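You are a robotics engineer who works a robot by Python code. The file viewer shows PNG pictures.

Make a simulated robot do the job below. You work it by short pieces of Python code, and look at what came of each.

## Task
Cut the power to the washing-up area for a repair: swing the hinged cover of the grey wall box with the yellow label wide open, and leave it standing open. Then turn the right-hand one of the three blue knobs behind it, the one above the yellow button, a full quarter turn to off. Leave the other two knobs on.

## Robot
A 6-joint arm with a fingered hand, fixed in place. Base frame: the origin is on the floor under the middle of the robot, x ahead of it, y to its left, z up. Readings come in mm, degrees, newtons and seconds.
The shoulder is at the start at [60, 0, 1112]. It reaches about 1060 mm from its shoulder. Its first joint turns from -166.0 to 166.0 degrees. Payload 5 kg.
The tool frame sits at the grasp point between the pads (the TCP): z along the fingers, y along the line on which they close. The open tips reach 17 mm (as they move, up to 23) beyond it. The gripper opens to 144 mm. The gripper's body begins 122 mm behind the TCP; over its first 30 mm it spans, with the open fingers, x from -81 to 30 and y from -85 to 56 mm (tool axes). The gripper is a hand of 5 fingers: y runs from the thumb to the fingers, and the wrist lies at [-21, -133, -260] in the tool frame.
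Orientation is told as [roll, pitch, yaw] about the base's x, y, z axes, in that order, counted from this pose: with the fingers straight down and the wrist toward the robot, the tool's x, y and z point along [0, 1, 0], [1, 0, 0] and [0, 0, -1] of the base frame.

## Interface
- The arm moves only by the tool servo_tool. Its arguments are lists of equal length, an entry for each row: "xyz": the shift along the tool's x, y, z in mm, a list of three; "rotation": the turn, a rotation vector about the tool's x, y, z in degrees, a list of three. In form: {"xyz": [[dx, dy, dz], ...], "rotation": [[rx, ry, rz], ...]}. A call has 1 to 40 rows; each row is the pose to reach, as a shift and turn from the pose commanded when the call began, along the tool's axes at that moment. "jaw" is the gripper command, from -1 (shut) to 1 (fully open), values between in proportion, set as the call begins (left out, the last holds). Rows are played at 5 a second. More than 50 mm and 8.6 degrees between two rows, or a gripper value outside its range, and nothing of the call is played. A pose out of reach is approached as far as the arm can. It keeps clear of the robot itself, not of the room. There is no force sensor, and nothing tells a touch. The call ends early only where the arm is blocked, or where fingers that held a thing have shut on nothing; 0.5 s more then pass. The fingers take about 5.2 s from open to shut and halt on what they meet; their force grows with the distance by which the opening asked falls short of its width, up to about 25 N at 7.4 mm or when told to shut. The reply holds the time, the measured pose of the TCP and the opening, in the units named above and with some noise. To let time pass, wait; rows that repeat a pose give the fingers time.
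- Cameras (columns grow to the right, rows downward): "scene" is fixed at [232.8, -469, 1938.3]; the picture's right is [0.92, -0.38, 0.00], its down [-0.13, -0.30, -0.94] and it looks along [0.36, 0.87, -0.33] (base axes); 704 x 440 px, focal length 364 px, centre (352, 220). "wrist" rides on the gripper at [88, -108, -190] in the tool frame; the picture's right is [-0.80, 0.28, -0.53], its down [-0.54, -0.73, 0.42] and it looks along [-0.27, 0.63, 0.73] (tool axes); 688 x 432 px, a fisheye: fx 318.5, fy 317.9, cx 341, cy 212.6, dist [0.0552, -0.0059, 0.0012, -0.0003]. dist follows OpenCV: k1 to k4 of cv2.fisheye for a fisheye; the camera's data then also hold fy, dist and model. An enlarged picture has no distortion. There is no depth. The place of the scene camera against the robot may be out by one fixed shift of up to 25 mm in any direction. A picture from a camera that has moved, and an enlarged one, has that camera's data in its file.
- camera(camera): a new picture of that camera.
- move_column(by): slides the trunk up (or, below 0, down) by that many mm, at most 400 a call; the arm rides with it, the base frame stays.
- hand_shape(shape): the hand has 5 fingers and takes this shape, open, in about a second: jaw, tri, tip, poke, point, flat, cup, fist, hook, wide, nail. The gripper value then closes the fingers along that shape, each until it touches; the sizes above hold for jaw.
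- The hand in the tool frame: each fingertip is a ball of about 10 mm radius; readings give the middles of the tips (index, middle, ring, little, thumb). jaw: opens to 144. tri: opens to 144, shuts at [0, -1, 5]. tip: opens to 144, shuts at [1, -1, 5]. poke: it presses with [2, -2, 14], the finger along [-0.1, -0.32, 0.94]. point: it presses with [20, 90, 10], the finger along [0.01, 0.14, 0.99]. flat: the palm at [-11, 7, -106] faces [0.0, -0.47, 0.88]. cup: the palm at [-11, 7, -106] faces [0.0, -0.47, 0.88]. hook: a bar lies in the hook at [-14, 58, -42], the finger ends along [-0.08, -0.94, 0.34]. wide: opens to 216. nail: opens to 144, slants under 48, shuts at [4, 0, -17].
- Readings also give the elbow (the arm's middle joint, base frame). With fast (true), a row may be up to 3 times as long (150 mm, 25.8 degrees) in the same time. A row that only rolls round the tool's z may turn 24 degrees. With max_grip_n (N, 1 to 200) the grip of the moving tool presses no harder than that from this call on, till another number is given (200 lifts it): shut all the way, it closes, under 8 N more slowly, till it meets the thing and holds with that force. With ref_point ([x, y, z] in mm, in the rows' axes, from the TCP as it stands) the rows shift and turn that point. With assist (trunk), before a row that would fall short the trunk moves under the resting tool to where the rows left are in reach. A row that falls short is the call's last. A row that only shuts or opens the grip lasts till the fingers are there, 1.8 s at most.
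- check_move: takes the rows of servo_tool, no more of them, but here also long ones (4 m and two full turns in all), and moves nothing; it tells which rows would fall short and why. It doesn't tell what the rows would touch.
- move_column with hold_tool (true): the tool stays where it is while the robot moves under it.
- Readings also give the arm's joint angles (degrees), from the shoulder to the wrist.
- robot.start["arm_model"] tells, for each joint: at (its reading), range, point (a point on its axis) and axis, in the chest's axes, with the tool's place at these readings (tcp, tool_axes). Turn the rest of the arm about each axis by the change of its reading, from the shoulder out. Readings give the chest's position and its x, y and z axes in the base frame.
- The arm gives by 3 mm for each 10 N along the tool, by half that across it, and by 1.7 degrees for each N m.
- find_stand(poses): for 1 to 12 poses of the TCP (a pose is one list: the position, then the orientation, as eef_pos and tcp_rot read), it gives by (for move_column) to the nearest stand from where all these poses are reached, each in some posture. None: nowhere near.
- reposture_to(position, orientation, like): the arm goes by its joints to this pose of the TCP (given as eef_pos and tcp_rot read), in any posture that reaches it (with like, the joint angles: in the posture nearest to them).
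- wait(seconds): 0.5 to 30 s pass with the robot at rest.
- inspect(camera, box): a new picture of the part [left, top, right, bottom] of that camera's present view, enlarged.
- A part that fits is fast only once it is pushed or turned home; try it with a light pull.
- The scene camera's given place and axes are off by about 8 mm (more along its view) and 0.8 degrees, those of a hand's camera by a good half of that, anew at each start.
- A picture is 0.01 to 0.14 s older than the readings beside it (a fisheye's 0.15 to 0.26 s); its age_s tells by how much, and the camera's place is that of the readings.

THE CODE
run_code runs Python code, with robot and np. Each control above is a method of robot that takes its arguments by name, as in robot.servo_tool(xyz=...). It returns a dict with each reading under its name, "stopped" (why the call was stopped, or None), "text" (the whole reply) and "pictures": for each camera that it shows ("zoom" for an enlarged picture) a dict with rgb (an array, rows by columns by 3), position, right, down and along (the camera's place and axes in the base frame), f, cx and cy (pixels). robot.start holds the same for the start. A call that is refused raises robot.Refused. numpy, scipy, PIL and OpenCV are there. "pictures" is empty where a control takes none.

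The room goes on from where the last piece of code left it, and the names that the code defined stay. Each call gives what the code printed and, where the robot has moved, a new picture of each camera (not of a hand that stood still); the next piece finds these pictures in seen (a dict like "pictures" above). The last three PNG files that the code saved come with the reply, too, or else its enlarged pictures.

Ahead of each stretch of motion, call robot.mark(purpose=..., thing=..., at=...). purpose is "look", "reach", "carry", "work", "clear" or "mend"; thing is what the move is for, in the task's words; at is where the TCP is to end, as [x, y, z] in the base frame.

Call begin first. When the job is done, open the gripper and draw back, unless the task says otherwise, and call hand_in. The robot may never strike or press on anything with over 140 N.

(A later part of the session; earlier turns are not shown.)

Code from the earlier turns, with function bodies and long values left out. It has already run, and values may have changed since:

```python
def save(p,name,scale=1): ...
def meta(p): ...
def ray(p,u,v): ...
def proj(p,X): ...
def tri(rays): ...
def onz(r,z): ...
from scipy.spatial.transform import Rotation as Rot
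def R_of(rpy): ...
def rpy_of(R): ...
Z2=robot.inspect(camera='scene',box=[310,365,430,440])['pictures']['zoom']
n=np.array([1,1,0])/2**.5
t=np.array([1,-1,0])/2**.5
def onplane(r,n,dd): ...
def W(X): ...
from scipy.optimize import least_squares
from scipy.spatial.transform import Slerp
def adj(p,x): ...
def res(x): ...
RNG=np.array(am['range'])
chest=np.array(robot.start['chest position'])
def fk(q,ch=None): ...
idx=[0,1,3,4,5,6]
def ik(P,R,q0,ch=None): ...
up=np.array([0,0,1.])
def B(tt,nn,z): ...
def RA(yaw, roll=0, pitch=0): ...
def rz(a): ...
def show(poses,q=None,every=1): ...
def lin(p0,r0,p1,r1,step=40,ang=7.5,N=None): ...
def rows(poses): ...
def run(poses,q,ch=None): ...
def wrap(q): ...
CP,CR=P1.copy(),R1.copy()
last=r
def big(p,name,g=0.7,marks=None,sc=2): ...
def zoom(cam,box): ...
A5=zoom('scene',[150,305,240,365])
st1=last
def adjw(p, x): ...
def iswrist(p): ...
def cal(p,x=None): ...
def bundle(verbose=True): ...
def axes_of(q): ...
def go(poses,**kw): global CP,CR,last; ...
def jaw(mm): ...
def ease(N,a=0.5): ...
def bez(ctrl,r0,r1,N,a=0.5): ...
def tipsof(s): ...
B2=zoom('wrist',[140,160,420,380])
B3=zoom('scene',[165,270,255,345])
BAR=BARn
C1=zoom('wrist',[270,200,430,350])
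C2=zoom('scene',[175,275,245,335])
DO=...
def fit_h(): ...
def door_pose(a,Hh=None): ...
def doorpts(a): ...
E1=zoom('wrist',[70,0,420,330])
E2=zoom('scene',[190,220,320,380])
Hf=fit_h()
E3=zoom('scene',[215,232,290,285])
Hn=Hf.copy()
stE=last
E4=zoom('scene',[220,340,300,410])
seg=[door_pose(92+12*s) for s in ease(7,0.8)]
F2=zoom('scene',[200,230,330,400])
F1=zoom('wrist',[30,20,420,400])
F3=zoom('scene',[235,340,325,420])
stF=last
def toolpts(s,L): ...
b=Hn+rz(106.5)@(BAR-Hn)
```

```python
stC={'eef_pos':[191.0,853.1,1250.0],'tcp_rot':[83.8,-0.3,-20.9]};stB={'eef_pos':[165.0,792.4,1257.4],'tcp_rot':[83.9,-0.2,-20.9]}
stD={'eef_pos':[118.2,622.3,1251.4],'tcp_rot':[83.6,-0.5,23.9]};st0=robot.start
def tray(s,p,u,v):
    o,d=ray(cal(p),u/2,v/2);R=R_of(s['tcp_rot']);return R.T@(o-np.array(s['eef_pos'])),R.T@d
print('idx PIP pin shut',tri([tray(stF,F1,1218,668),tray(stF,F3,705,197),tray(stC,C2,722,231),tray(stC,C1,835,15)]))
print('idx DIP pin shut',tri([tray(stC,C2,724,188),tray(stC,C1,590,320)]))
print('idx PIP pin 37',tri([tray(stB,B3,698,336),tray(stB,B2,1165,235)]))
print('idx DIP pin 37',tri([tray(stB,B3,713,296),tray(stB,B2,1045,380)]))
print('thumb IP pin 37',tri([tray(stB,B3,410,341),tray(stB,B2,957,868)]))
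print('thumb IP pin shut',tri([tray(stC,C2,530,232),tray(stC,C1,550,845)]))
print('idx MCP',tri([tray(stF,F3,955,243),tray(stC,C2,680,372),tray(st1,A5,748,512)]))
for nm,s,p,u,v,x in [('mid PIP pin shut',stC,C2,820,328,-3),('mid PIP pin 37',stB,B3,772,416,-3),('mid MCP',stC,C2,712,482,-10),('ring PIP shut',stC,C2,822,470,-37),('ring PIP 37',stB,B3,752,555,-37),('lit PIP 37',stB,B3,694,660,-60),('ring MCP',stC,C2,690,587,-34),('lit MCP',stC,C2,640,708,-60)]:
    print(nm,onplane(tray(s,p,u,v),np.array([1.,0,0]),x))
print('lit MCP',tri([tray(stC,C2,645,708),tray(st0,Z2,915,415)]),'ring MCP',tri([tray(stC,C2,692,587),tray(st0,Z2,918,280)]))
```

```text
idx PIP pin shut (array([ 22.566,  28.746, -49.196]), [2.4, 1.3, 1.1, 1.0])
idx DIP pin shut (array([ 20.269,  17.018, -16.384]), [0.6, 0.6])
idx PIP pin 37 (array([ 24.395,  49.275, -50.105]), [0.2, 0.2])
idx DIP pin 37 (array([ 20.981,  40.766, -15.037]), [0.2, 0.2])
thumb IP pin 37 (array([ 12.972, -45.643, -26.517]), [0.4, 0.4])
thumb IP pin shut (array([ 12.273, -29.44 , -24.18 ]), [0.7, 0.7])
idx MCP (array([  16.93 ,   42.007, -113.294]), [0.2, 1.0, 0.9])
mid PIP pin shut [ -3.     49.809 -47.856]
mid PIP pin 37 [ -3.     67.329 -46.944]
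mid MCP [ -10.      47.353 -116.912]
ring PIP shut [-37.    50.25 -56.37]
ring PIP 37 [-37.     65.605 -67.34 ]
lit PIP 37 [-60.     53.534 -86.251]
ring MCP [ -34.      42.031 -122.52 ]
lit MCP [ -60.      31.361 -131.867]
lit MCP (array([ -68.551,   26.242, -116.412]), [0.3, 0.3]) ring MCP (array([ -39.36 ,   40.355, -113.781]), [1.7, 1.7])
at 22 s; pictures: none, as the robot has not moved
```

```python
def hand_spheres(op):
    k=op/37
    ch=[[(9,10+op/2,6,10),(10,17+24*k,-16,12),(12,29+21*k,-49,12),(17,42,-113,15),(5,-60,-180,32)],
        [(-16,10+op/2,6,10),(-15,26+20*k,-14,12),(-14,50+18*k,-48,13),(-10,47,-117,15),(-20,-60,-180,34)],
        [(-39,11+op/2,0,10),(-38,27+20*k,-20,12),(-37,50+16*k,-56,12),(-39,41,-114,15),(-40,-60,-180,32)],
        [(-60,14+op/2,-17,10),(-61,26+18*k,-38,11),(-63,41+14*k,-70,12),(-68,27,-116,15),(-50,-50,-170,28)],
        [(0,-11-op/2,4,11),(0,-29-17*k,-25,14),(0,-48-8*k,-65,19),(0,-52,-100,24),(-3,-45,-140,25)]]
    S=[]
    for c in ch:
        c=np.array(c,float)
        for a,b in zip(c[:-1],c[1:]): S+=[a+(b-a)*s for s in(0,.25,.5,.75)]
        S.append(c[-1])
    S+=[(88,-110,-195,26),(55,-100,-200,15),(-21,-80,-190,45),(-21,-105,-223,50),(-21,-133,-260,68)]
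    return np.array(S,float)
def sdbox(P,lo,hi):
    c=(np.array(lo)+hi)/2;h=(np.array(hi)-lo)/2;q=np.abs(P-c)-h
    return np.linalg.norm(np.maximum(q,0),axis=1)+np.minimum(q.max(1),0)
TW=np.c_[t,n,up]
def clear(p,R,op,a,q=None,skip_tips=False):
    S=hand_spheres(op);C=p+S[:,:3]@R.T;r=S[:,3]
    if q is not None:
        pts=fk(q)[2];F=np.array([pts[3]+(pts[5]-pts[3])*s for s in np.linspace(0,1,10)]);C=np.r_[C,F];r=np.r_[r,np.linspace(85,60,10)]
    Pw=C@TW;Pd=(Hn+(C-Hn)@rz(a))@TW
    o={'door':sdbox(Pd,[-489,766,1124],[-149,777,1461]),'handle':sdbox(Pd,[-473,716,1181],[-456,767,1399]),
       'right':sdbox(Pw,[-158,776,1124],[-149,900,1461]),'top':sdbox(Pw,[-489,776,1453],[-149,900,1461]),'left':sdbox(Pw,[-489,776,1124],[-480,900,1461]),'bot':sdbox(Pw,[-489,776,1124],[-149,900,1133]),
       'gate':Pw[:,0]+585}
    return {k:(round(float((v-r).min()),1),int((v-r).argmin())) for k,v in o.items()}
def RK(th,yl,pl): return Rot.from_rotvec(n*np.radians(th)).as_matrix()@RA(yl,0,pl)
K=B(-220,815,1338);tipc=np.array([0,-0.5,5])
for yl,pl in((0,0),(-10,0),(-10,15),(-15,15),(-15,25),(-20,15)):
    q=np.array([-82,45,0,58,113,-89,40.])
    print('lean',yl,pl)
    for th,op in((45,28),(22,10),(0,10),(-22,10),(-47,10),(-47,24)):
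        R=RK(th,yl,pl);p=K-R@tipc;q,e=ik(p,R,q);c=clear(p,R,op,110,q)
        print('  ',th,op,q.round(0),round(e),c['door'],c['right'],c['top'])
```

```text
lean 0 0
   45 28 [-81.  31.   0.  61. 139. -78.  51.] 0 (11.3, 8) (12.4, 7) (64.1, 76)
   22 10 [-83.  34.   0.  63. 126. -85.  46.] 0 (4.8, 25) (8.2, 25) (82.3, 76)
   0 10 [-83.  35.   0.  69. 113. -90.  41.] 0 (-4.0, 25) (0.9, 24) (91.7, 7)
   -22 10 [-82.  35.   0.  76.  99. -93.  35.] 0 (-9.0, 42) (-3.7, 40) (79.9, 8)
   -47 10 [-79.  34.   0.  84.  82. -95.  26.] 0 (-15.8, 59) (-12.0, 54) (70.5, 8)
   -47 24 [-79.  34.   0.  84.  82. -95.  26.] 0 (-15.8, 59) (-14.8, 53) (64.8, 8)
lean -10 0
   45 28 [-82.  43.   0.  37. 154. -98.  48.] 0 (19.1, 7) (19.0, 6) (53.1, 76)
   22 10 [ -84.   46.    0.   42.  138. -102.   44.] 0 (16.5, 25) (19.5, 24) (75.6, 76)
   0 10 [ -84.   46.    0.   52.  122. -105.   40.] 0 (8.4, 25) (12.2, 24) (92.0, 6)
   -22 10 [ -83.   44.    0.   63.  107. -107.   37.] 0 (3.8, 41) (6.3, 39) (84.1, 7)
   -47 10 [ -80.   42.    0.   75.   88. -109.   32.] 0 (-8.4, 55) (-6.5, 54) (78.4, 7)
   -47 24 [ -80.   42.    0.   75.   88. -109.   32.] 0 (-12.4, 55) (-10.6, 53) (72.7, 7)
lean -10 15
   45 28 [-78.  39.   0.  37. 166. -96.  30.] 0 (9.1, 8) (10.8, 7) (40.3, 77)
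   22 10 [ -82.   46.    0.   33.  152. -104.   25.] 0 (12.4, 25) (16.8, 24) (56.8, 78)
   0 10 [ -84.   48.    0.   39.  136. -107.   21.] 0 (9.4, 25) (13.7, 24) (76.7, 9)
   -22 10 [ -85.   47.    0.   49.  120. -108.   17.] 0 (12.0, 40) (13.3, 39) (70.0, 9)
   -47 10 [ -83.   45.    0.   63.  101. -110.   14.] 0 (4.8, 53) (5.0, 51) (68.0, 8)
   -47 24 [ -83.   45.    0.   63.  101. -110.   14.] 0 (0.6, 53) (0.5, 51) (62.6, 8)
lean -15 15
   45 28 [ -79.   53.    0.   12.  176. -113.   32.] 5 (13.3, 7) (14.3, 6) (34.3, 77)
   22 10 [ -83.   57.    0.   12.  158. -117.   24.] 8 (18.6, 25) (22.5, 24) (51.8, 79)
   0 10 [ -85.   63.    0.   12.  140. -117.   16.] 2 (16.0, 25) (18.8, 23) (72.2, 85)
   -22 10 [ -85.   54.    0.   38.  122. -115.   18.] 0 (16.8, 39) (17.5, 38) (72.9, 9)
   -47 10 [ -83.   51.    0.   56.  103. -116.   16.] 0 (8.1, 53) (7.5, 51) (71.8, 8)
   -47 24 [ -83.   51.    0.   56.  103. -116.   16.] 0 (3.6, 52) (3.3, 51) (66.8, 8)
lean -15 25
   45 28 [ -76.   51.    0.   12.  185. -114.   23.] 12 (5.4, 8) (7.8, 7) (23.8, 78)
   22 10 [ -81.   55.    0.   12.  166. -118.   17.] 20 (14.8, 25) (19.0, 7) (36.7, 80)
   0 10 [ -84.   60.    0.   12.  148. -120.    9.] 18 (15.5, 25) (18.9, 23) (56.8, 85)
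   -22 10 [ -85.   66.    0.   12.  130. -119.   -0.] 7 (20.8, 24) (21.6, 38) (47.6, 85)
   -47 10 [ -84.   57.    0.   39.  111. -118.    3.] 0 (15.4, 51) (16.1, 51) (63.4, 9)
   -47 24 [ -84.   57.    0.   39.  111. -118.    3.] 0 (10.9, 51) (12.8, 51) (59.4, 8)
lean -20 15
   45 28 [ -79.   53.    0.   12.  178. -117.   35.] 24 (16.9, 7) (17.4, 6) (27.6, 78)
   22 10 [ -83.   58.    0.   12.  159. -120.   28.] 26 (24.9, 25) (27.3, 6) (46.3, 80)
   0 10 [ -85.   63.    0.   12.  141. -121.   19.] 19 (22.2, 24) (23.8, 23) (58.8, 85)
   -22 10 [ -85.   69.    0.   12.  123. -120.   10.] 2 (21.3, 39) (21.0, 38) (70.8, 85)
   -47 10 [ -83.   56.    0.   47.  105. -121.   18.] 0 (11.0, 52) (10.0, 51) (75.8, 8)
   -47 24 [ -83.   56.    0.   47.  105. -121.   18.] 0 (6.5, 52) (6.1, 51) (70.9, 7)
at 22 s; pictures: none, as the robot has not moved
```

```python
for yl,pl in((10,0),(15,0),(15,-8),(20,0),(15,10)):
  for q in (np.array([-70,20,0,90,30,-30,-80.]),np.array([-70,20,0,90,-100,30,40.])):
    print('lean',yl,pl)
    for i,th in enumerate(np.linspace(-135,-227,13)):
        op=28 if i in(0,12) else 10
        R=RK(th,yl,pl);p=K-R@tipc;q,e=ik(p,R,q)
        if i%3==0:
            c=clear(p,R,op,111,q);print('  ',round(th),op,q.round(0),round(e),c['door'],c['right'],c['top'])
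```

```text
lean 10 0
   -135 28 [-66.  16.   0. 100.  16. -52. -36.] 0 (5.9, 89) (21.6, 73) (22.1, 58)
   -158 10 [-65.  14.   0.  98.  -0. -38. -51.] 0 (-5.0, 89) (19.9, 73) (30.0, 57)
   -181 10 [-65.  13.   0.  95. -17. -21. -64.] 0 (-3.0, 89) (17.8, 73) (43.3, 56)
   -204 10 [-67.  13.   0.  90. -51.  -5. -59.] 0 (-2.7, 85) (20.3, 73) (59.6, 51)
   -227 28 [ -69.   14.    0.   85.  -30.   13. -109.] 0 (-13.5, 85) (22.5, 73) (72.6, 74)
lean 10 0
   -135 28 [ -66.   16.    0.  100. -192.   52.  116.] 0 (5.9, 89) (21.6, 73) (22.1, 58)
   -158 10 [ -65.   14.    0.   98. -200.   38.  109.] 0 (-5.0, 89) (19.9, 73) (30.0, 57)
   -181 10 [ -65.   13.    0.   95. -208.   21.  105.] 0 (-3.0, 89) (17.8, 73) (43.3, 56)
   -204 10 [ -67.   13.    0.   90. -233.    5.  119.] 0 (-2.7, 85) (20.3, 73) (59.6, 51)
   -227 28 [ -69.   14.    0.   85.  -30.   13. -109.] 0 (-13.5, 85) (22.5, 73) (72.6, 74)
lean 15 0
   -135 28 [-68.  16.   0.  98.  23. -46. -45.] 0 (20.3, 96) (25.2, 72) (16.4, 58)
   -158 10 [-68.  14.   0.  97.  13. -34. -65.] 0 (16.9, 96) (24.1, 73) (26.7, 58)
   -181 10 [-68.  13.   0.  94.   8. -20. -89.] 0 (19.7, 96) (22.3, 73) (43.0, 57)
   -204 10 [ -69.   14.    0.   91.   38.   -8. -145.] 0 (15.6, 85) (24.4, 73) (60.2, 51)
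   -227 28 [ -71.   15.    0.   87.  115.  -13. -241.] 0 (0.6, 85) (26.1, 72) (76.6, 73)
lean 15 0
   -135 28 [ -68.   16.    0.   98. -181.   46.  110.] 0 (20.4, 96) (25.2, 72) (16.4, 58)
   -158 10 [ -68.   14.    0.   97. -184.   34.   98.] 0 (17.0, 96) (24.1, 73) (26.7, 58)
   -181 10 [ -68.   13.    0.   94. -182.   20.   81.] 0 (19.8, 96) (22.3, 73) (43.0, 57)
   -204 10 [ -69.   14.    0.   91. -146.    8.   31.] 0 (15.6, 85) (24.4, 73) (60.2, 51)
   -227 28 [-71.  15.   0.  87. -72.  13. -67.] 0 (0.6, 85) (26.1, 72) (76.6, 73)
lean 15 -8
   -135 28 [-65.  14.   0.  97.   9. -37. -33.] 0 (-2.4, 89) (21.3, 73) (7.2, 59)
   -158 10 [-66.  13.   0.  94.  -2. -22. -53.] 0 (3.0, 89) (21.9, 73) (15.7, 59)
   -181 10 [-68.  13.   0.  89.   6.  -6. -89.] 0 (17.2, 96) (22.2, 73) (33.0, 59)
   -204 10 [ -70.   15.    0.   84.  131.  -10. -232.] 0 (26.0, 74) (26.5, 73) (57.0, 51)
   -227 28 [ -73.   17.    0.   80.  135.  -25. -250.] 0 (25.5, 85) (29.0, 72) (72.1, 74)
lean 15 -8
   -135 28 [ -65.   14.    0.   97. -190.   37.  128.] 0 (-2.4, 89) (21.3, 73) (7.2, 59)
   -158 10 [ -66.   13.    0.   94. -192.   22.  116.] 0 (3.0, 89) (21.9, 73) (15.7, 59)
   -181 10 [ -68.   13.    0.   89. -177.    6.   87.] 0 (17.3, 96) (22.2, 73) (33.0, 59)
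   -204 10 [-70.  15.   0.  84. -54.  11. -57.] 0 (26.0, 74) (26.5, 73) (57.0, 51)
   -227 28 [-73.  17.   0.  80. -57.  25. -83.] 0 (25.5, 85) (29.0, 72) (72.1, 74)
lean 20 0
   -135 28 [-70.  15.   0.  96.  33. -41. -57.] 0 (28.4, 73) (27.9, 72) (10.4, 59)
   -158 10 [-70.  15.   0.  95.  29. -31. -80.] 0 (28.3, 73) (28.5, 73) (22.9, 59)
   -181 10 [ -71.   15.    0.   93.   33.  -22. -112.] 0 (26.7, 73) (27.0, 73) (42.6, 57)
   -204 10 [ -72.   15.    0.   90.   57.  -16. -160.] 0 (28.6, 73) (28.8, 73) (60.7, 51)
   -227 28 [ -73.   16.    0.   88.   90.  -19. -212.] 0 (14.4, 85) (28.6, 72) (80.1, 72)
lean 20 0
   -135 28 [ -70.   15.    0.   96. -169.   41.  102.] 0 (28.4, 73) (27.9, 72) (10.4, 59)
   -158 10 [ -70.   15.    0.   95. -167.   31.   84.] 0 (28.3, 73) (28.5, 73) (22.9, 59)
   -181 10 [ -71.   15.    0.   93. -158.   22.   57.] 0 (26.7, 73) (27.0, 73) (42.6, 57)
   -204 10 [ -72.   15.    0.   90. -131.   16.   12.] 0 (28.6, 73) (28.8, 73) (60.7, 51)
   -227 28 [-73.  16.   0.  88. -99.  19. -42.] 0 (14.4, 85) (28.6, 72) (80.1, 72)
lean 15 10
   -135 28 [-71.  20.   0.  98.  35. -60. -54.] 0 (29.8, 73) (28.8, 72) (26.8, 57)
   -158 10 [-69.  17.   0.  99.  22. -49. -70.] 0 (25.9, 74) (26.4, 73) (38.5, 56)
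   -181 10 [-68.  15.   0.  98.  10. -36. -88.] 0 (18.4, 96) (21.9, 73) (50.2, 51)
   -204 10 [ -67.   14.    0.   96.    1.  -22. -109.] 0 (-7.4, 85) (21.4, 73) (65.5, 51)
   -227 28 [ -68.   13.    0.   94.   15.   -8. -151.] 0 (-31.5, 85) (20.9, 73) (80.9, 72)
lean 15 10
   -135 28 [ -71.   20.    0.   98. -177.   60.   94.] 0 (29.8, 73) (28.8, 72) (26.8, 57)
   -158 10 [ -69.   17.    0.   99. -184.   49.   84.] 0 (25.9, 74) (26.4, 73) (38.5, 56)
   -181 10 [ -68.   15.    0.   98. -189.   36.   73.] 0 (18.5, 96) (21.9, 73) (50.2, 51)
   -204 10 [ -67.   14.    0.   96. -190.   22.   60.] 0 (-7.4, 85) (21.4, 73) (65.5, 51)
   -227 28 [ -68.   13.    0.   94. -169.    8.   26.] 0 (-31.5, 85) (20.9, 73) (80.9, 72)
at 22 s; pictures: none, as the robot has not moved
```

```python
import itertools,time
def evalgrip(th0,th1,yl,pl,dz,q,a=111):
    global chest
    ch0=chest.copy();chest=ch0+[0,0,dz];Q=[];cl=[];E=0
    for i,s in enumerate(np.linspace(0,1,7)):
        op=26 if i in(0,6) else 10
        R=RK(th0+(th1-th0)*s,yl[0]+(yl[1]-yl[0])*s,pl[0]+(pl[1]-pl[0])*s);p=K-R@tipc;q,e=ik(p,R,q);E=max(E,e)
        Q.append(q);cl.append(min(v[0] for v in clear(p,R,op,a,q).values()))
    chest=ch0;Q=np.array(Q)
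    return min(cl),np.minimum(Q-RNG[:,0],RNG[:,1]-Q)[:,idx].min(),np.abs(Q[:,5]).min(),E,Q
t0=time.time()
for dz in(0,65):
  for yl in((15,15),(18,18),(12,12)):
    for pl in((0,0),(4,-4),(-3,-3)):
        c,m,s6,E,Q=evalgrip(-135,-230,yl,pl,dz,np.array([-70,20,0,90,30,-40,-50.]))
        print('b',dz,yl,pl,c,round(m),round(s6),round(E),Q[0].round(0),Q[-1].round(0))
for dz in(0,65):
  for yl in((-8,-8),(-10,-10),(-7,-14)):
    for pl in((0,25),(10,25),(5,30)):
        c,m,s6,E,Q=evalgrip(45,-50,yl,pl,dz,np.array([-82,45,0,58,113,-89,40.]))
        print('a',dz,yl,pl,c,round(m),round(s6),round(E),Q[0].round(0),Q[-1].round(0))
print(time.time()-t0)
```

```text
b 0 (15, 15) (0, 0) -0.2 -74 8 0 [-68.  16.   0.  98.  23. -46. -45.] [ -72.   15.    0.   87.  118.  -15. -246.]
b 0 (15, 15) (4, -4) 12.7 -78 8 0 [-69.  17.   0.  98.  28. -52. -49.] [ -73.   16.    0.   84.  128.  -21. -250.]
b 0 (15, 15) (-3, -3) 9.5 -77 6 0 [-67.  15.   0.  98.  18. -43. -42.] [ -72.   16.    0.   84.  126.  -19. -249.]
b 0 (18, 18) (0, 0) 7.7 -55 13 0 [-69.  15.   0.  97.  29. -43. -52.] [ -73.   16.    0.   88.  101.  -17. -227.]
b 0 (18, 18) (4, -4) 17.8 -63 13 0 [-71.  17.   0.  97.  34. -49. -55.] [ -74.   17.    0.   84.  114.  -22. -235.]
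b 0 (18, 18) (-3, -3) 10.0 -62 11 0 [-68.  15.   0.  97.  24. -39. -48.] [ -74.   16.    0.   85.  112.  -21. -234.]
b 0 (12, 12) (0, 0) -8.3 48 3 0 [-67.  16.   0.  99.  18. -50. -40.] [-70.  15.   0.  86. -47.  14. -95.]
b 0 (12, 12) (4, -4) 4.1 48 6 0 [-68.  17.   0.  99.  24. -55. -44.] [-72.  16.   0.  82. -47.  20. -96.]
b 0 (12, 12) (-3, -3) -0.9 48 3 0 [-66.  15.   0.  99.  13. -46. -36.] [-71.  15.   0.  83. -47.  19. -96.]
b 65 (15, 15) (0, 0) -0.2 -33 13 0 [-68.  20.   0. 103.  24. -56. -41.] [ -72.   17.    0.   93.   78.  -14. -205.]
b 65 (15, 15) (4, -4) 12.7 -50 12 0 [-69.  21.   0. 102.  29. -61. -44.] [ -73.   18.    0.   91.   99.  -17. -222.]
b 65 (15, 15) (-3, -3) 9.5 -46 12 0 [-67.  19.   0. 103.  20. -52. -37.] [ -72.   18.    0.   91.   95.  -16. -218.]
b 65 (18, 18) (0, 0) 7.7 -23 18 0 [-69.  19.   0. 102.  29. -53. -46.] [ -73.   18.    0.   94.   71.  -19. -195.]
b 65 (18, 18) (4, -4) 17.8 -37 17 0 [-71.  21.   0. 101.  34. -58. -49.] [ -74.   19.    0.   91.   89.  -21. -209.]
b 65 (18, 18) (-3, -3) 10.0 -34 17 0 [-68.  18.   0. 102.  24. -49. -43.] [ -74.   18.    0.   92.   85.  -20. -206.]
b 65 (12, 12) (0, 0) -8.3 -52 9 0 [-67.  20.   0. 103.  21. -60. -36.] [ -70.   16.    0.   93.   94.  -10. -224.]
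b 65 (12, 12) (4, -4) 4.1 -68 6 0 [-68.  22.   0. 103.  26. -65. -39.] [ -72.   17.    0.   90.  115.  -15. -240.]
b 65 (12, 12) (-3, -3) -0.9 -65 6 0 [-66.  19.   0. 103.  16. -56. -33.] [ -71.   17.    0.   90.  111.  -13. -237.]
a 0 (-8, -8) (0, 25) 5.3 13 93 0 [-82.  40.   0.  43. 151. -93.  48.] [ -84.   48.    0.   53.  107. -111.   -0.]
a 0 (-8, -8) (10, 25) 5.3 6 90 0 [-80.  37.   0.  44. 158. -90.  36.] [ -84.   48.    0.   53.  107. -111.   -0.]
a 0 (-8, -8) (5, 30) 7.0 10 91 0 [-81.  38.   0.  44. 154. -91.  42.] [ -85.   53.    0.   44.  112. -113.   -7.]
a 0 (-10, -10) (0, 25) 6.4 10 98 0 [-82.  43.   0.  37. 154. -98.  48.] [ -84.   51.    0.   51.  108. -113.    1.]
a 0 (-10, -10) (10, 25) 6.4 3 96 0 [-80.  40.   0.  38. 161. -96.  36.] [ -84.   51.    0.   51.  108. -113.    1.]
a 0 (-10, -10) (5, 30) 9.6 7 96 0 [-81.  41.   0.  38. 157. -96.  42.] [ -85.   55.    0.   41.  112. -115.   -6.]
a 0 (-7, -14) (0, 25) 8.7 15 91 0 [-82.  39.   0.  46. 149. -91.  49.] [ -84.   55.    0.   44.  109. -118.    3.]
a 0 (-7, -14) (10, 25) 8.7 7 88 0 [-80.  35.   0.  47. 157. -88.  36.] [ -84.   55.    0.   44.  109. -118.    3.]
a 0 (-7, -14) (5, 30) 10.1 11 89 0 [-81.  37.   0.  47. 153. -89.  42.] [ -84.   61.    0.   32.  112. -119.   -6.]
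a 65 (-8, -8) (0, 25) 5.3 19 86 0 [-82.  38.   0.  56. 145. -86.  55.] [ -84.   51.    0.   58.  109. -114.    8.]
a 65 (-8, -8) (10, 25) 5.3 12 82 0 [-80.  34.   0.  57. 152. -82.  41.] [ -84.   51.    0.   58.  109. -114.    8.]
a 65 (-8, -8) (5, 30) 7.0 15 84 0 [-81.  36.   0.  57. 149. -84.  48.] [ -85.   54.    0.   50.  114. -116.    2.]
a 65 (-10, -10) (0, 25) 6.4 16 90 0 [-82.  40.   0.  52. 148. -90.  54.] [ -84.   53.    0.   55.  110. -117.   10.]
a 65 (-10, -10) (10, 25) 6.4 9 86 0 [-80.  36.   0.  53. 155. -86.  41.] [ -84.   53.    0.   55.  110. -117.   10.]
a 65 (-10, -10) (5, 30) 9.6 13 88 0 [-81.  38.   0.  53. 151. -88.  48.] [ -85.   57.    0.   47.  114. -119.    3.]
a 65 (-7, -14) (0, 25) 8.7 20 85 0 [-82.  37.   0.  58. 144. -85.  55.] [ -84.   58.    0.   49.  112. -121.   12.]
a 65 (-7, -14) (10, 25) 8.7 13 80 0 [-80.  33.   0.  59. 151. -80.  41.] [ -84.   58.    0.   49.  112. -121.   12.]
a 65 (-7, -14) (5, 30) 10.1 17 82 0 [-81.  35.   0.  59. 147. -82.  48.] [ -84.   62.    0.   39.  115. -123.    5.]
2.598834991455078
at 22 s; pictures: none, as the robot has not moved
```

```python
ss=ease(5,0.8)
seg=[]
for s in ss:
    p,R=door_pose(104+6*s);seg.append((p+R[:,1]*2.5*s,R))
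print(robot.check_move(**rows(seg))['text'])
robot.mark(purpose='work',thing='hinged cover of the grey wall box',at=seg[-1][0].round(0).tolist())
r=go(seg)
G2=zoom('scene',[230,270,340,420])
big(cal(G2),'a2.png',marks=doorpts(111.5))
```

```text
every row is in reach
fingertips at the last pose, as now bent (base frame): [[341.0, 366.0, 1260.0], [342.0, 360.0, 1236.0], [352.0, 361.0, 1213.0], [367.0, 347.0, 1193.0], [334.0, 353.0, 1251.0]]
t: 23.3
eef_pos: [331.2, 358.6, 1249.7]
tcp_rot: [83.9, -0.3, 41.2]
opening: 0.0
shape: jaw
fingertips: [[8.8, 6.2, 4.4], [-15.2, 2.8, 2.9], [-38.9, 11.2, 0.4], [-58.2, 13.8, -17.4], [1.4, -8.1, 2.7]]
joint angles: [-12.0, -6.5, 0.0, 132.9, -59.5, -97.0, 169.5]
elbow: [57.0, -0.3, 1468.6]
joints allow a turn about the tool's z of: [0.0, -70.0]
trunk travel left (down, up): [-521.0, 69.0]
chest position: [-1.5, 2.9, 1112.0]
chest axes: [[1.0, 0.0007, 0.0014], [-0.0007, 1.0, -0.0016], [-0.0014, 0.0016, 1.0]]
W [ -19.375  487.762 1249.7  ] err(tool) [-1.252 -5.606  7.662] [ 0.764 -0.098 -0.383]
at 23 s; pictures: scene, wrist, a2.png
```

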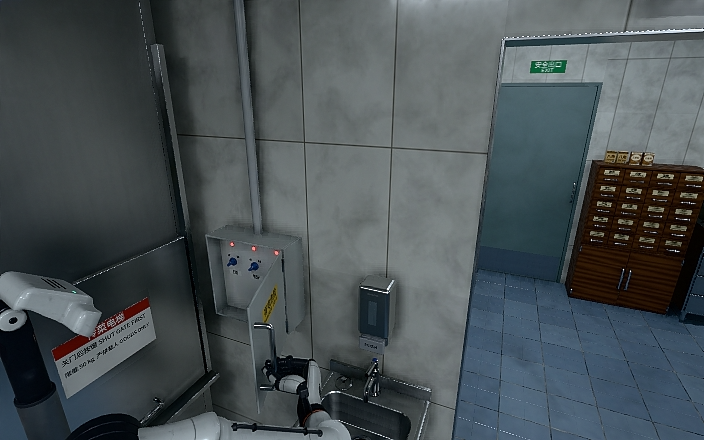

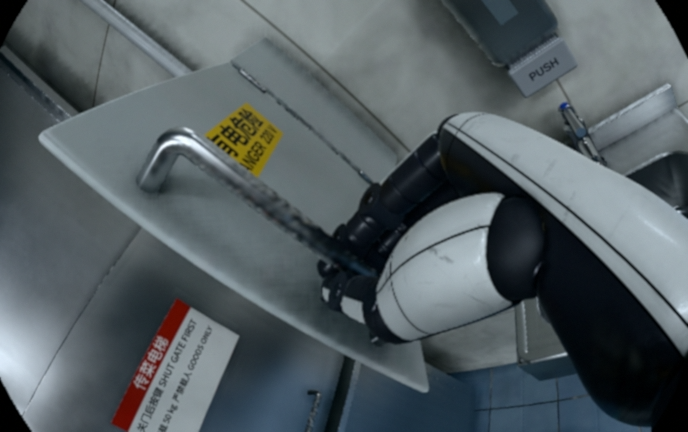

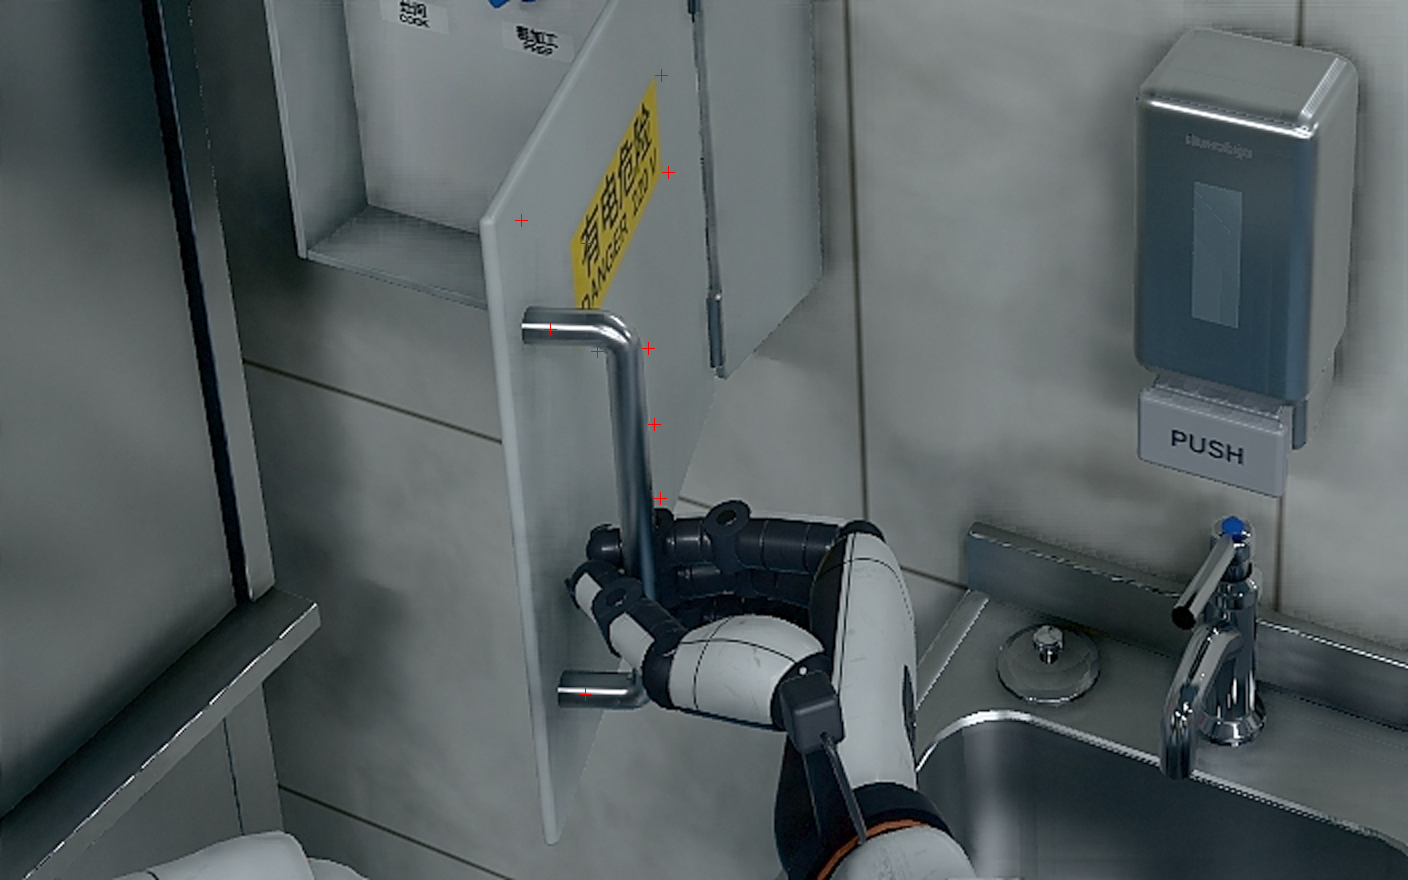

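```python
DO[110]=[(G2,'lab_tl',571,243),(G2,'lab_tr',655,80),(G2,'lab_br',662,177)]
Hf=fit_h()
pm=np.array(last['eef_pos']);rel=pm+CR[:,1]*2-CR[:,2]*2+CR[:,0]*1
robot.mark(purpose='clear',thing='handle of the hinged cover',at=rel.round(0).tolist())
r=go([(CP+(rel-CP)*s,CR) for s in(0.6,0.9,1,1,1)],jaw=jaw(34))
G3=zoom('scene',[230,270,340,420])
big(cal(G3),'a2.png',marks=doorpts(109.6))
b=Hn+rz(109.6)@(BAR-Hn);print(CR.T@(b-CP))
```

```text
[  7.622   2.691  44.589  93.52  109.69 ] [0.294 0.219 0.165 0.139 0.17 ] 3.7728412923517416
t: 25.3
eef_pos: [333.6, 358.1, 1251.2]
tcp_rot: [83.9, -0.2, 40.5]
opening: 32.9
shape: jaw
fingertips: [[8.8, 25.5, 5.1], [-14.9, 26.8, 6.1], [-38.6, 27.4, 0.1], [-60.3, 31.4, -17.2], [0.6, -28.9, 4.9]]
joint angles: [-12.0, -7.1, 0.0, 133.2, -59.5, -96.2, 169.4]
elbow: [51.5, -2.3, 1467.6]
joints allow a turn about the tool's z of: [0.0, -70.0]
trunk travel left (down, up): [-521.0, 69.0]
chest position: [1.9, 1.6, 1111.6]
chest axes: [[1.0, 0.0, -0.0003], [0.0, 1.0, -0.0008], [0.0003, 0.0008, 1.0]]
W [ -17.324  489.106 1251.2  ] err(tool) [ 0.289 -0.496 -0.082] [ 0.078 -0.1   -0.209]
[  0.448  -1.084 -15.797]
at 25 s; pictures: scene, wrist, a2.png
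```

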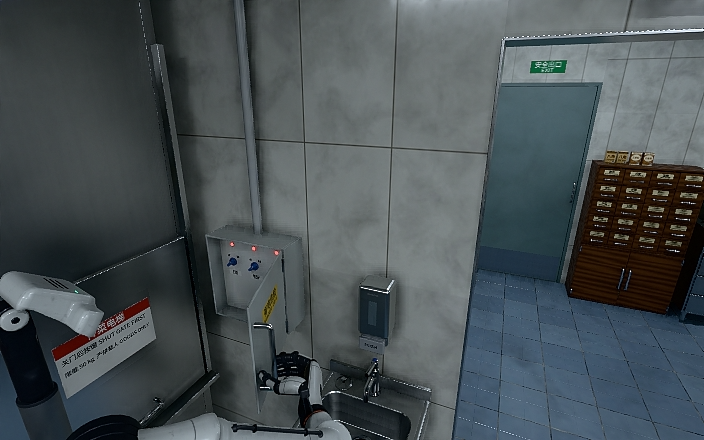

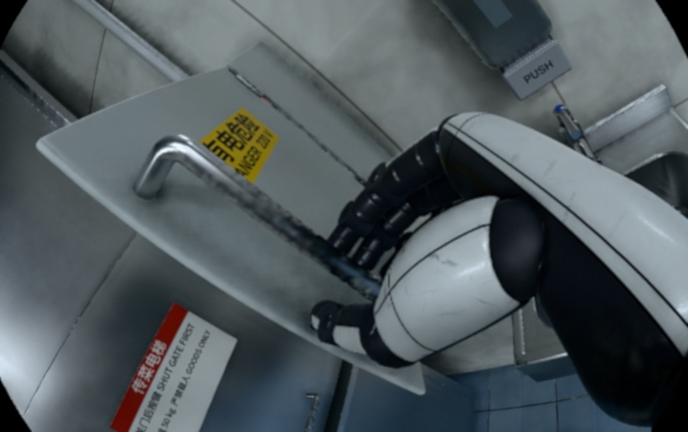

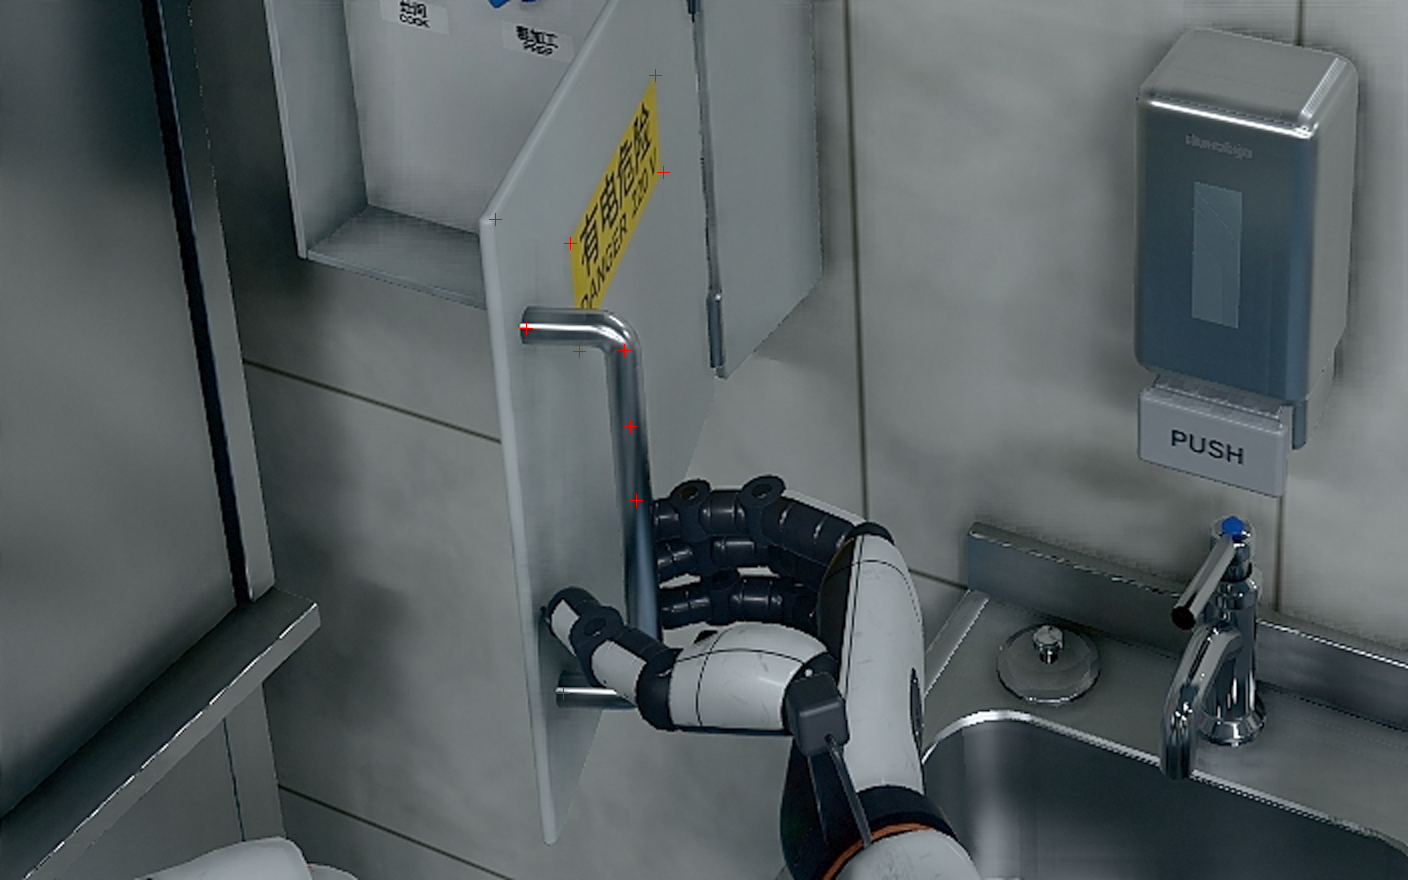

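```python
from scipy.optimize import minimize
from math import comb
chest=np.array([0.5,1.2,1111.8]);Hn=Hf.copy();AD=109.6
qn=np.array(last['joint angles'])
Pa=CP-CR[:,2]*48;qa,_=ik(Pa,CR,qn)
Rv=RK(42,-8,3);Pv=B(-262,660,1345);qv,e=ik(Pv,Rv,np.array([-90,10,0,100,140,-90,50.]));print(qa.round(0),qv.round(0),e,clear(Pv,Rv,140,AD,qv),clear(Pa,CR,34,AD,qa))
def qpath(x,S):
    c=[qa]
    for i in range(3):
        d=np.zeros(7);d[idx]=x[6*i:6*i+6];c.append(qa+(qv-qa)*(i+1)/4+d)
    c.append(qv)
    return np.array([sum(comb(4,i)*s**i*(1-s)**(4-i)*c[i] for i in range(5)) for s in S])
HS=hand_spheres(34)
def clr(p,R,pts):
    C=p+HS[:,:3]@R.T;r=HS[:,3]
    C=np.r_[C,[pts[3]+(pts[5]-pts[3])*s for s in np.linspace(0,1,8)]];r=np.r_[r,np.linspace(85,60,8)]
    Pd=(Hn+(C-Hn)@rz(AD))@TW;Pw=C@TW
    return min((sdbox(Pd,[-489,766,1124],[-149,777,1461])-r).min(),(sdbox(Pd,[-473,716,1181],[-456,767,1399])-r).min(),(sdbox(Pw,[-489,776,1124],[-149,900,1461])-r).min(),(Pw[:,0]+585-r).min())
SS=np.linspace(0,1,31)
def cost(x):
    Q=qpath(x,SS);F=[fk(q) for q in Q];Pp=np.array([f[0] for f in F])
    c=np.array([clr(*f) for f in F]);need=np.minimum(32,8+SS*200)
    lim=np.minimum(Q-RNG[:,0],RNG[:,1]-Q)[:,idx]
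    return np.r_[np.diff(Pp,axis=0).ravel()/10,np.diff(Q[:,idx],axis=0).ravel()/4,np.maximum(0,need-c),np.maximum(0,np.minimum(4,2+SS*20)[:,None]-lim).ravel()*4,np.maximum(0,Q[:,5]+25)]
best=None
for init in ([0,-10,5,0,-15,0]*3,[0,-20,18,0,30,0]*3):
    s=least_squares(cost,np.array(init,float),diff_step=None,max_nfev=40,x_scale=10);print(s.cost)
    if best is None or s.cost<best.cost: best=s
for q in qpath(best.x,SS[::2]):
    f=fk(q);print(q.round(0),W(f[0]).round(0),W(f[2][5]).round(0),round(clr(*f)),W(f[1][:,2]).round(2))
```

```text
[  -6.   -4.    0.  129.  -60. -103.  173.] [ -94.   21.    0.   71.  152. -101.   62.] 8.45214759752653e-05 {'door': (53.4, 4), 'handle': (165.5, 8), 'right': (116.8, 0), 'top': (103.7, 68), 'left': (177.0, 68), 'bot': (173.0, 34), 'gate': (125.2, 89)} {'door': (45.5, 68), 'handle': (16.1, 68), 'right': (304.9, 21), 'top': (357.6, 1), 'left': (559.7, 0), 'bot': (321.6, 38), 'gate': (553.0, 90)}
435.2540877088678
346.9313547705824
[  -6.   -4.    0.  129.  -60. -103.  173.] [  30.  486. 1256.] [ 280.  332. 1262.] 16 [-0.99  0.08 -0.1 ]
[  -6.   -7.    0.  135.  -42. -101.  163.] [  56.  509. 1312.] [ 261.  308. 1252.] 22 [-0.95  0.32  0.04]
[ -9. -12.   0. 138. -26. -97. 150.] [  67.  522. 1363.] [ 229.  303. 1254.] 34 [-0.87  0.48  0.14]
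[-16. -16.   0. 140. -12. -92. 136.] [  67.  530. 1417.] [ 189.  308. 1268.] 34 [-0.77  0.59  0.24]
[-25. -20.   0. 139.   2. -86. 123.] [  60.  531. 1473.] [ 144.  317. 1291.] 38 [-0.67  0.66  0.35]
[-34. -24.   0. 137.  17. -80. 109.] [  54.  526. 1530.] [  96.  323. 1323.] 60 [-0.55  0.69  0.47]
[-44. -26.   0. 134.  33. -74.  97.] [  50.  520. 1581.] [  47.  324. 1363.] 65 [-0.43  0.7   0.57]
[-54. -28.   0. 128.  49. -69.  86.] [  49.  517. 1618.] [   1.  319. 1408.] 48 [-0.3   0.7   0.65]
[-62. -28.   0. 122.  67. -65.  77.] [  41.  522. 1638.] [ -41.  308. 1456.] 36 [-0.19  0.72  0.67]
[-70. -27.   0. 115.  86. -63.  71.] [  20.  536. 1642.] [ -77.  297. 1503.] 32 [-0.11  0.76  0.64]
[-77. -24.   0. 107. 104. -62.  66.] [ -19.  555. 1631.] [-111.  290. 1545.] 34 [-0.06  0.82  0.58]
[-82. -20.   0.  98. 122. -64.  63.] [ -74.  575. 1607.] [-146.  292. 1577.] 34 [-0.04  0.88  0.47]
[-86. -13.   0.  90. 137. -68.  61.] [-137.  595. 1567.] [-189.  307. 1594.] 32 [-0.05  0.95  0.32]
[-89.  -4.   0.  83. 148. -76.  61.] [-198.  615. 1506.] [-244.  337. 1586.] 61 [-0.06  0.99  0.15]
[-92.   7.   0.  76. 154. -86.  62.] [-242.  637. 1427.] [-313.  377. 1543.] 92 [-0.03  1.   -0.03]
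[ -94.   21.    0.   71.  152. -101.   62.] [-262.  660. 1345.] [-392.  420. 1452.] 97 [ 0.07  0.99 -0.13]
at 25 s; pictures: none, as the robot has not moved
```

```python
Ra=RA(80,0,5);Pa=CP-CR[:,2]*48-up*8;qa,_=ik(Pa,Ra,qn);print(qa)
best=least_squares(cost,best.x,max_nfev=40,x_scale=10)
fine=[(CP,CR)]+lin(CP,CR,Pa,Ra,N=10)+[fk(q)[:2] for q in qpath(best.x,np.linspace(0,1,301)[1:])]
def resample(fine,N,a=0.5,wrot=5.5):
    d=[0]
    for (p0,r0),(p1,r1) in zip(fine[:-1],fine[1:]): d.append(d[-1]+max(1e-6,np.linalg.norm(p1-p0),wrot*np.degrees(Rot.from_matrix(r1@r0.T).magnitude())))
    d=np.array(d);sl=Slerp(d,Rot.from_matrix([r for p,r in fine]));Pp=np.array([p for p,r in fine])
    print('len',d[-1])
    return [(np.array([np.interp(s,d,Pp[:,i]) for i in range(3)]),sl(s).as_matrix()) for s in np.minimum(d[-1],d[-1]*ease(N,a))]
path=resample(fine,38,0.65);path[-1]=(Pv,Rv)
Q=run(path,qn)
for (p,R),q in list(zip(path,Q))[:8]: print(W(p).round(0),q.round(0),round(clr(p,R,fk(q)[2])))
print([round(clr(p,R,fk(q)[2])) for (p,R),q in zip(path,Q)],np.abs(np.diff(Q,axis=0)).max(0))
print(robot.check_move(**rows(path))['text'])
```

```text
[ -5.182  -6.77    0.    134.243 -58.749 -98.2   169.691]
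len 1241.0326772440173
[  -4.  489. 1250.] [-10.  -7.   0. 134. -59. -97. 170.] 1
[  12.  487. 1249.] [ -8.  -7.   0. 134. -59. -97. 170.] 7
[  30.  486. 1248.] [ -5.  -7.   0. 134. -59. -98. 170.] 14
[  37.  490. 1259.] [ -5.  -8.   0. 135. -55. -98. 168.] 13
[  43.  495. 1272.] [ -5.  -9.   0. 137. -51. -98. 165.] 14
[  50.  499. 1286.] [ -5. -10.   0. 138. -46. -97. 163.] 17
[  57.  504. 1302.] [ -5. -11.   0. 139. -41. -97. 159.] 22
[  64.  508. 1319.] [ -6. -12.   0. 140. -36. -96. 155.] 27
[1, 7, 14, 13, 14, 17, 22, 27, 32, 36, 37, 35, 32, 43, 54, 54, 55, 45, 34, 31, 31, 35, 36, 31, 34, 33, 29, 37, 49, 63, 76, 86, 93, 97, 98, 98, 98, 97] [ 8.144  3.705  0.     3.946 11.837  4.171  9.767]
every row is in reach
fingertips at the last pose, as now bent (base frame): [[301.0, 635.0, 1334.0], [289.0, 646.0, 1315.0], [273.0, 652.0, 1298.0], [251.0, 648.0, 1282.0], [273.0, 673.0, 1364.0]]
at 25 s; pictures: scene, wrist
```

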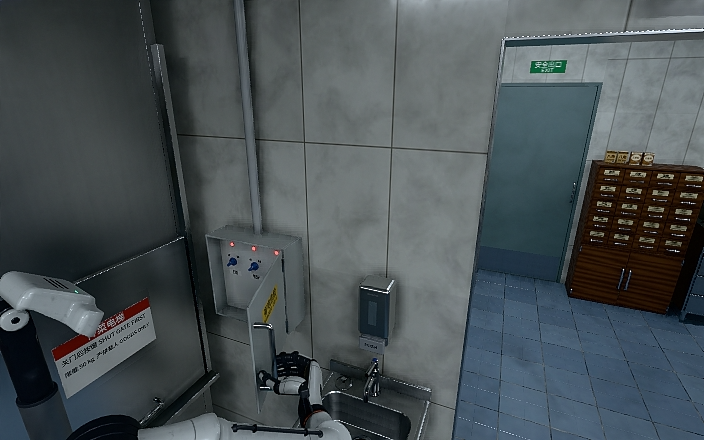

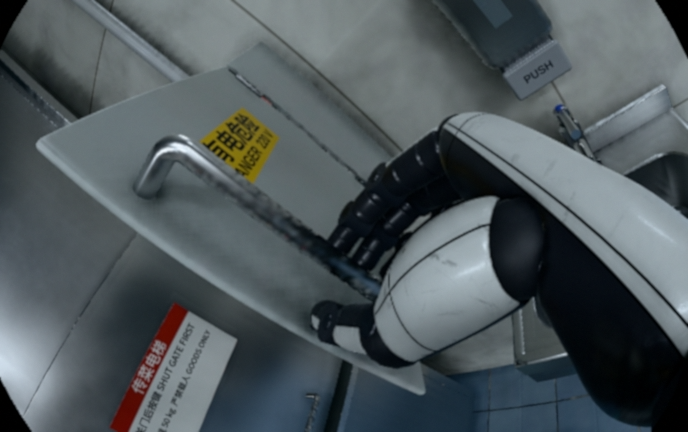

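```python
robot.mark(purpose='clear',thing='handle of the hinged cover',at=Pa.round(0).tolist())
r=go(bez([CP,Pa],CR,Ra,3))
path=resample(fine[10:],35,0.6);path[-1]=(Pv,Rv)
ck=robot.check_move(**rows(path))['text'];print(ck)
if r['stopped'] is None and ck.startswith('every row'):
    robot.mark(purpose='reach',thing='right-hand blue knob',at=Pv.round(0).tolist())
    r=go(path)
```

```text
t: 26.5
eef_pos: [365.4, 321.8, 1248.1]
tcp_rot: [85.1, 0.0, 34.9]
opening: 32.9
shape: jaw
fingertips: [[8.8, 25.5, 5.1], [-14.9, 26.8, 6.1], [-38.6, 27.4, 0.1], [-60.3, 31.4, -17.2], [0.6, -28.9, 4.9]]
joint angles: [-5.1, -6.8, 0.0, 134.1, -58.7, -98.4, 169.9]
elbow: [56.3, -1.6, 1468.0]
joints allow a turn about the tool's z of: [0.0, -60.0]
trunk travel left (down, up): [-521.0, 69.0]
chest position: [1.9, 1.5, 1111.6]
chest axes: [[1.0, 0.0, -0.0003], [0.0, 1.0, -0.0007], [0.0003, 0.0007, 1.0]]
W [  30.83   485.924 1248.1  ] err(tool) [ 0.131  0.246 -0.562] [-0.1    0.1    0.009]
len 1193.2025388351597
every row is in reach
fingertips at the last pose, as now bent (base frame): [[301.0, 635.0, 1334.0], [290.0, 646.0, 1315.0], [273.0, 652.0, 1298.0], [251.0, 648.0, 1282.0], [273.0, 673.0, 1363.0]]
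t: 34.0
eef_pos: [280.2, 651.2, 1345.2]
tcp_rot: [79.7, 41.6, -55.8]
opening: 32.9
shape: jaw
fingertips: [[8.8, 25.5, 5.1], [-14.9, 26.8, 6.1], [-38.0, 28.7, -0.2], [-60.3, 31.4, -17.2], [-0.1, -27.6, 4.2]]
joint angles: [-94.1, 20.5, 0.0, 71.6, 151.5, -101.0, 61.5]
elbow: [50.4, 158.4, 1429.6]
joints allow a turn about the tool's z of: [40.0, -220.0]
trunk travel left (down, up): [-521.0, 69.0]
chest position: [-1.2, 2.4, 1111.6]
chest axes: [[1.0, 0.0, 0.0003], [0.0, 1.0, -0.002], [-0.0003, 0.002, 1.0]]
W [-262.337  658.599 1345.2  ] err(tool) [-0.152 -0.185 -1.435] [-0.049 -0.097  0.111]
at 34 s; pictures: scene, wrist
```

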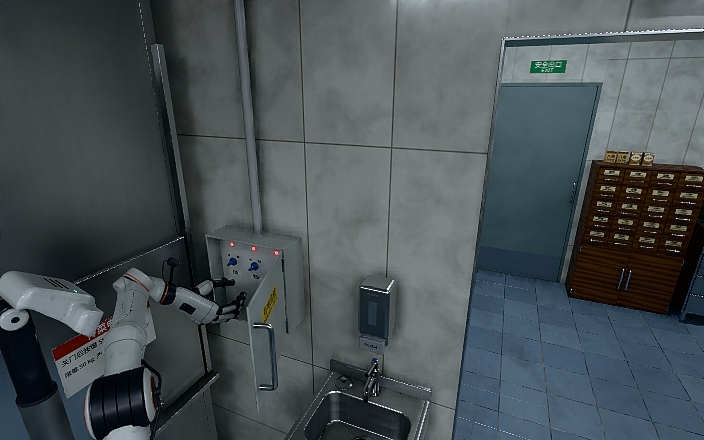

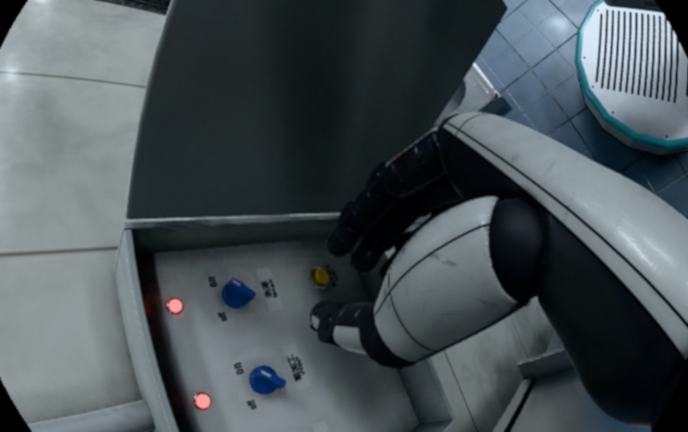

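```python
stH=last
H1=zoom('wrist',[155,250,345,425]);H2=zoom('wrist',[200,258,290,330]);H3=zoom('scene',[220,236,290,282])
big(H1,'a1.png');big(H2,'a2.png');big(H3,'a3.png')
```

```text
at 34 s; pictures: a1.png, a2.png, a3.png
```

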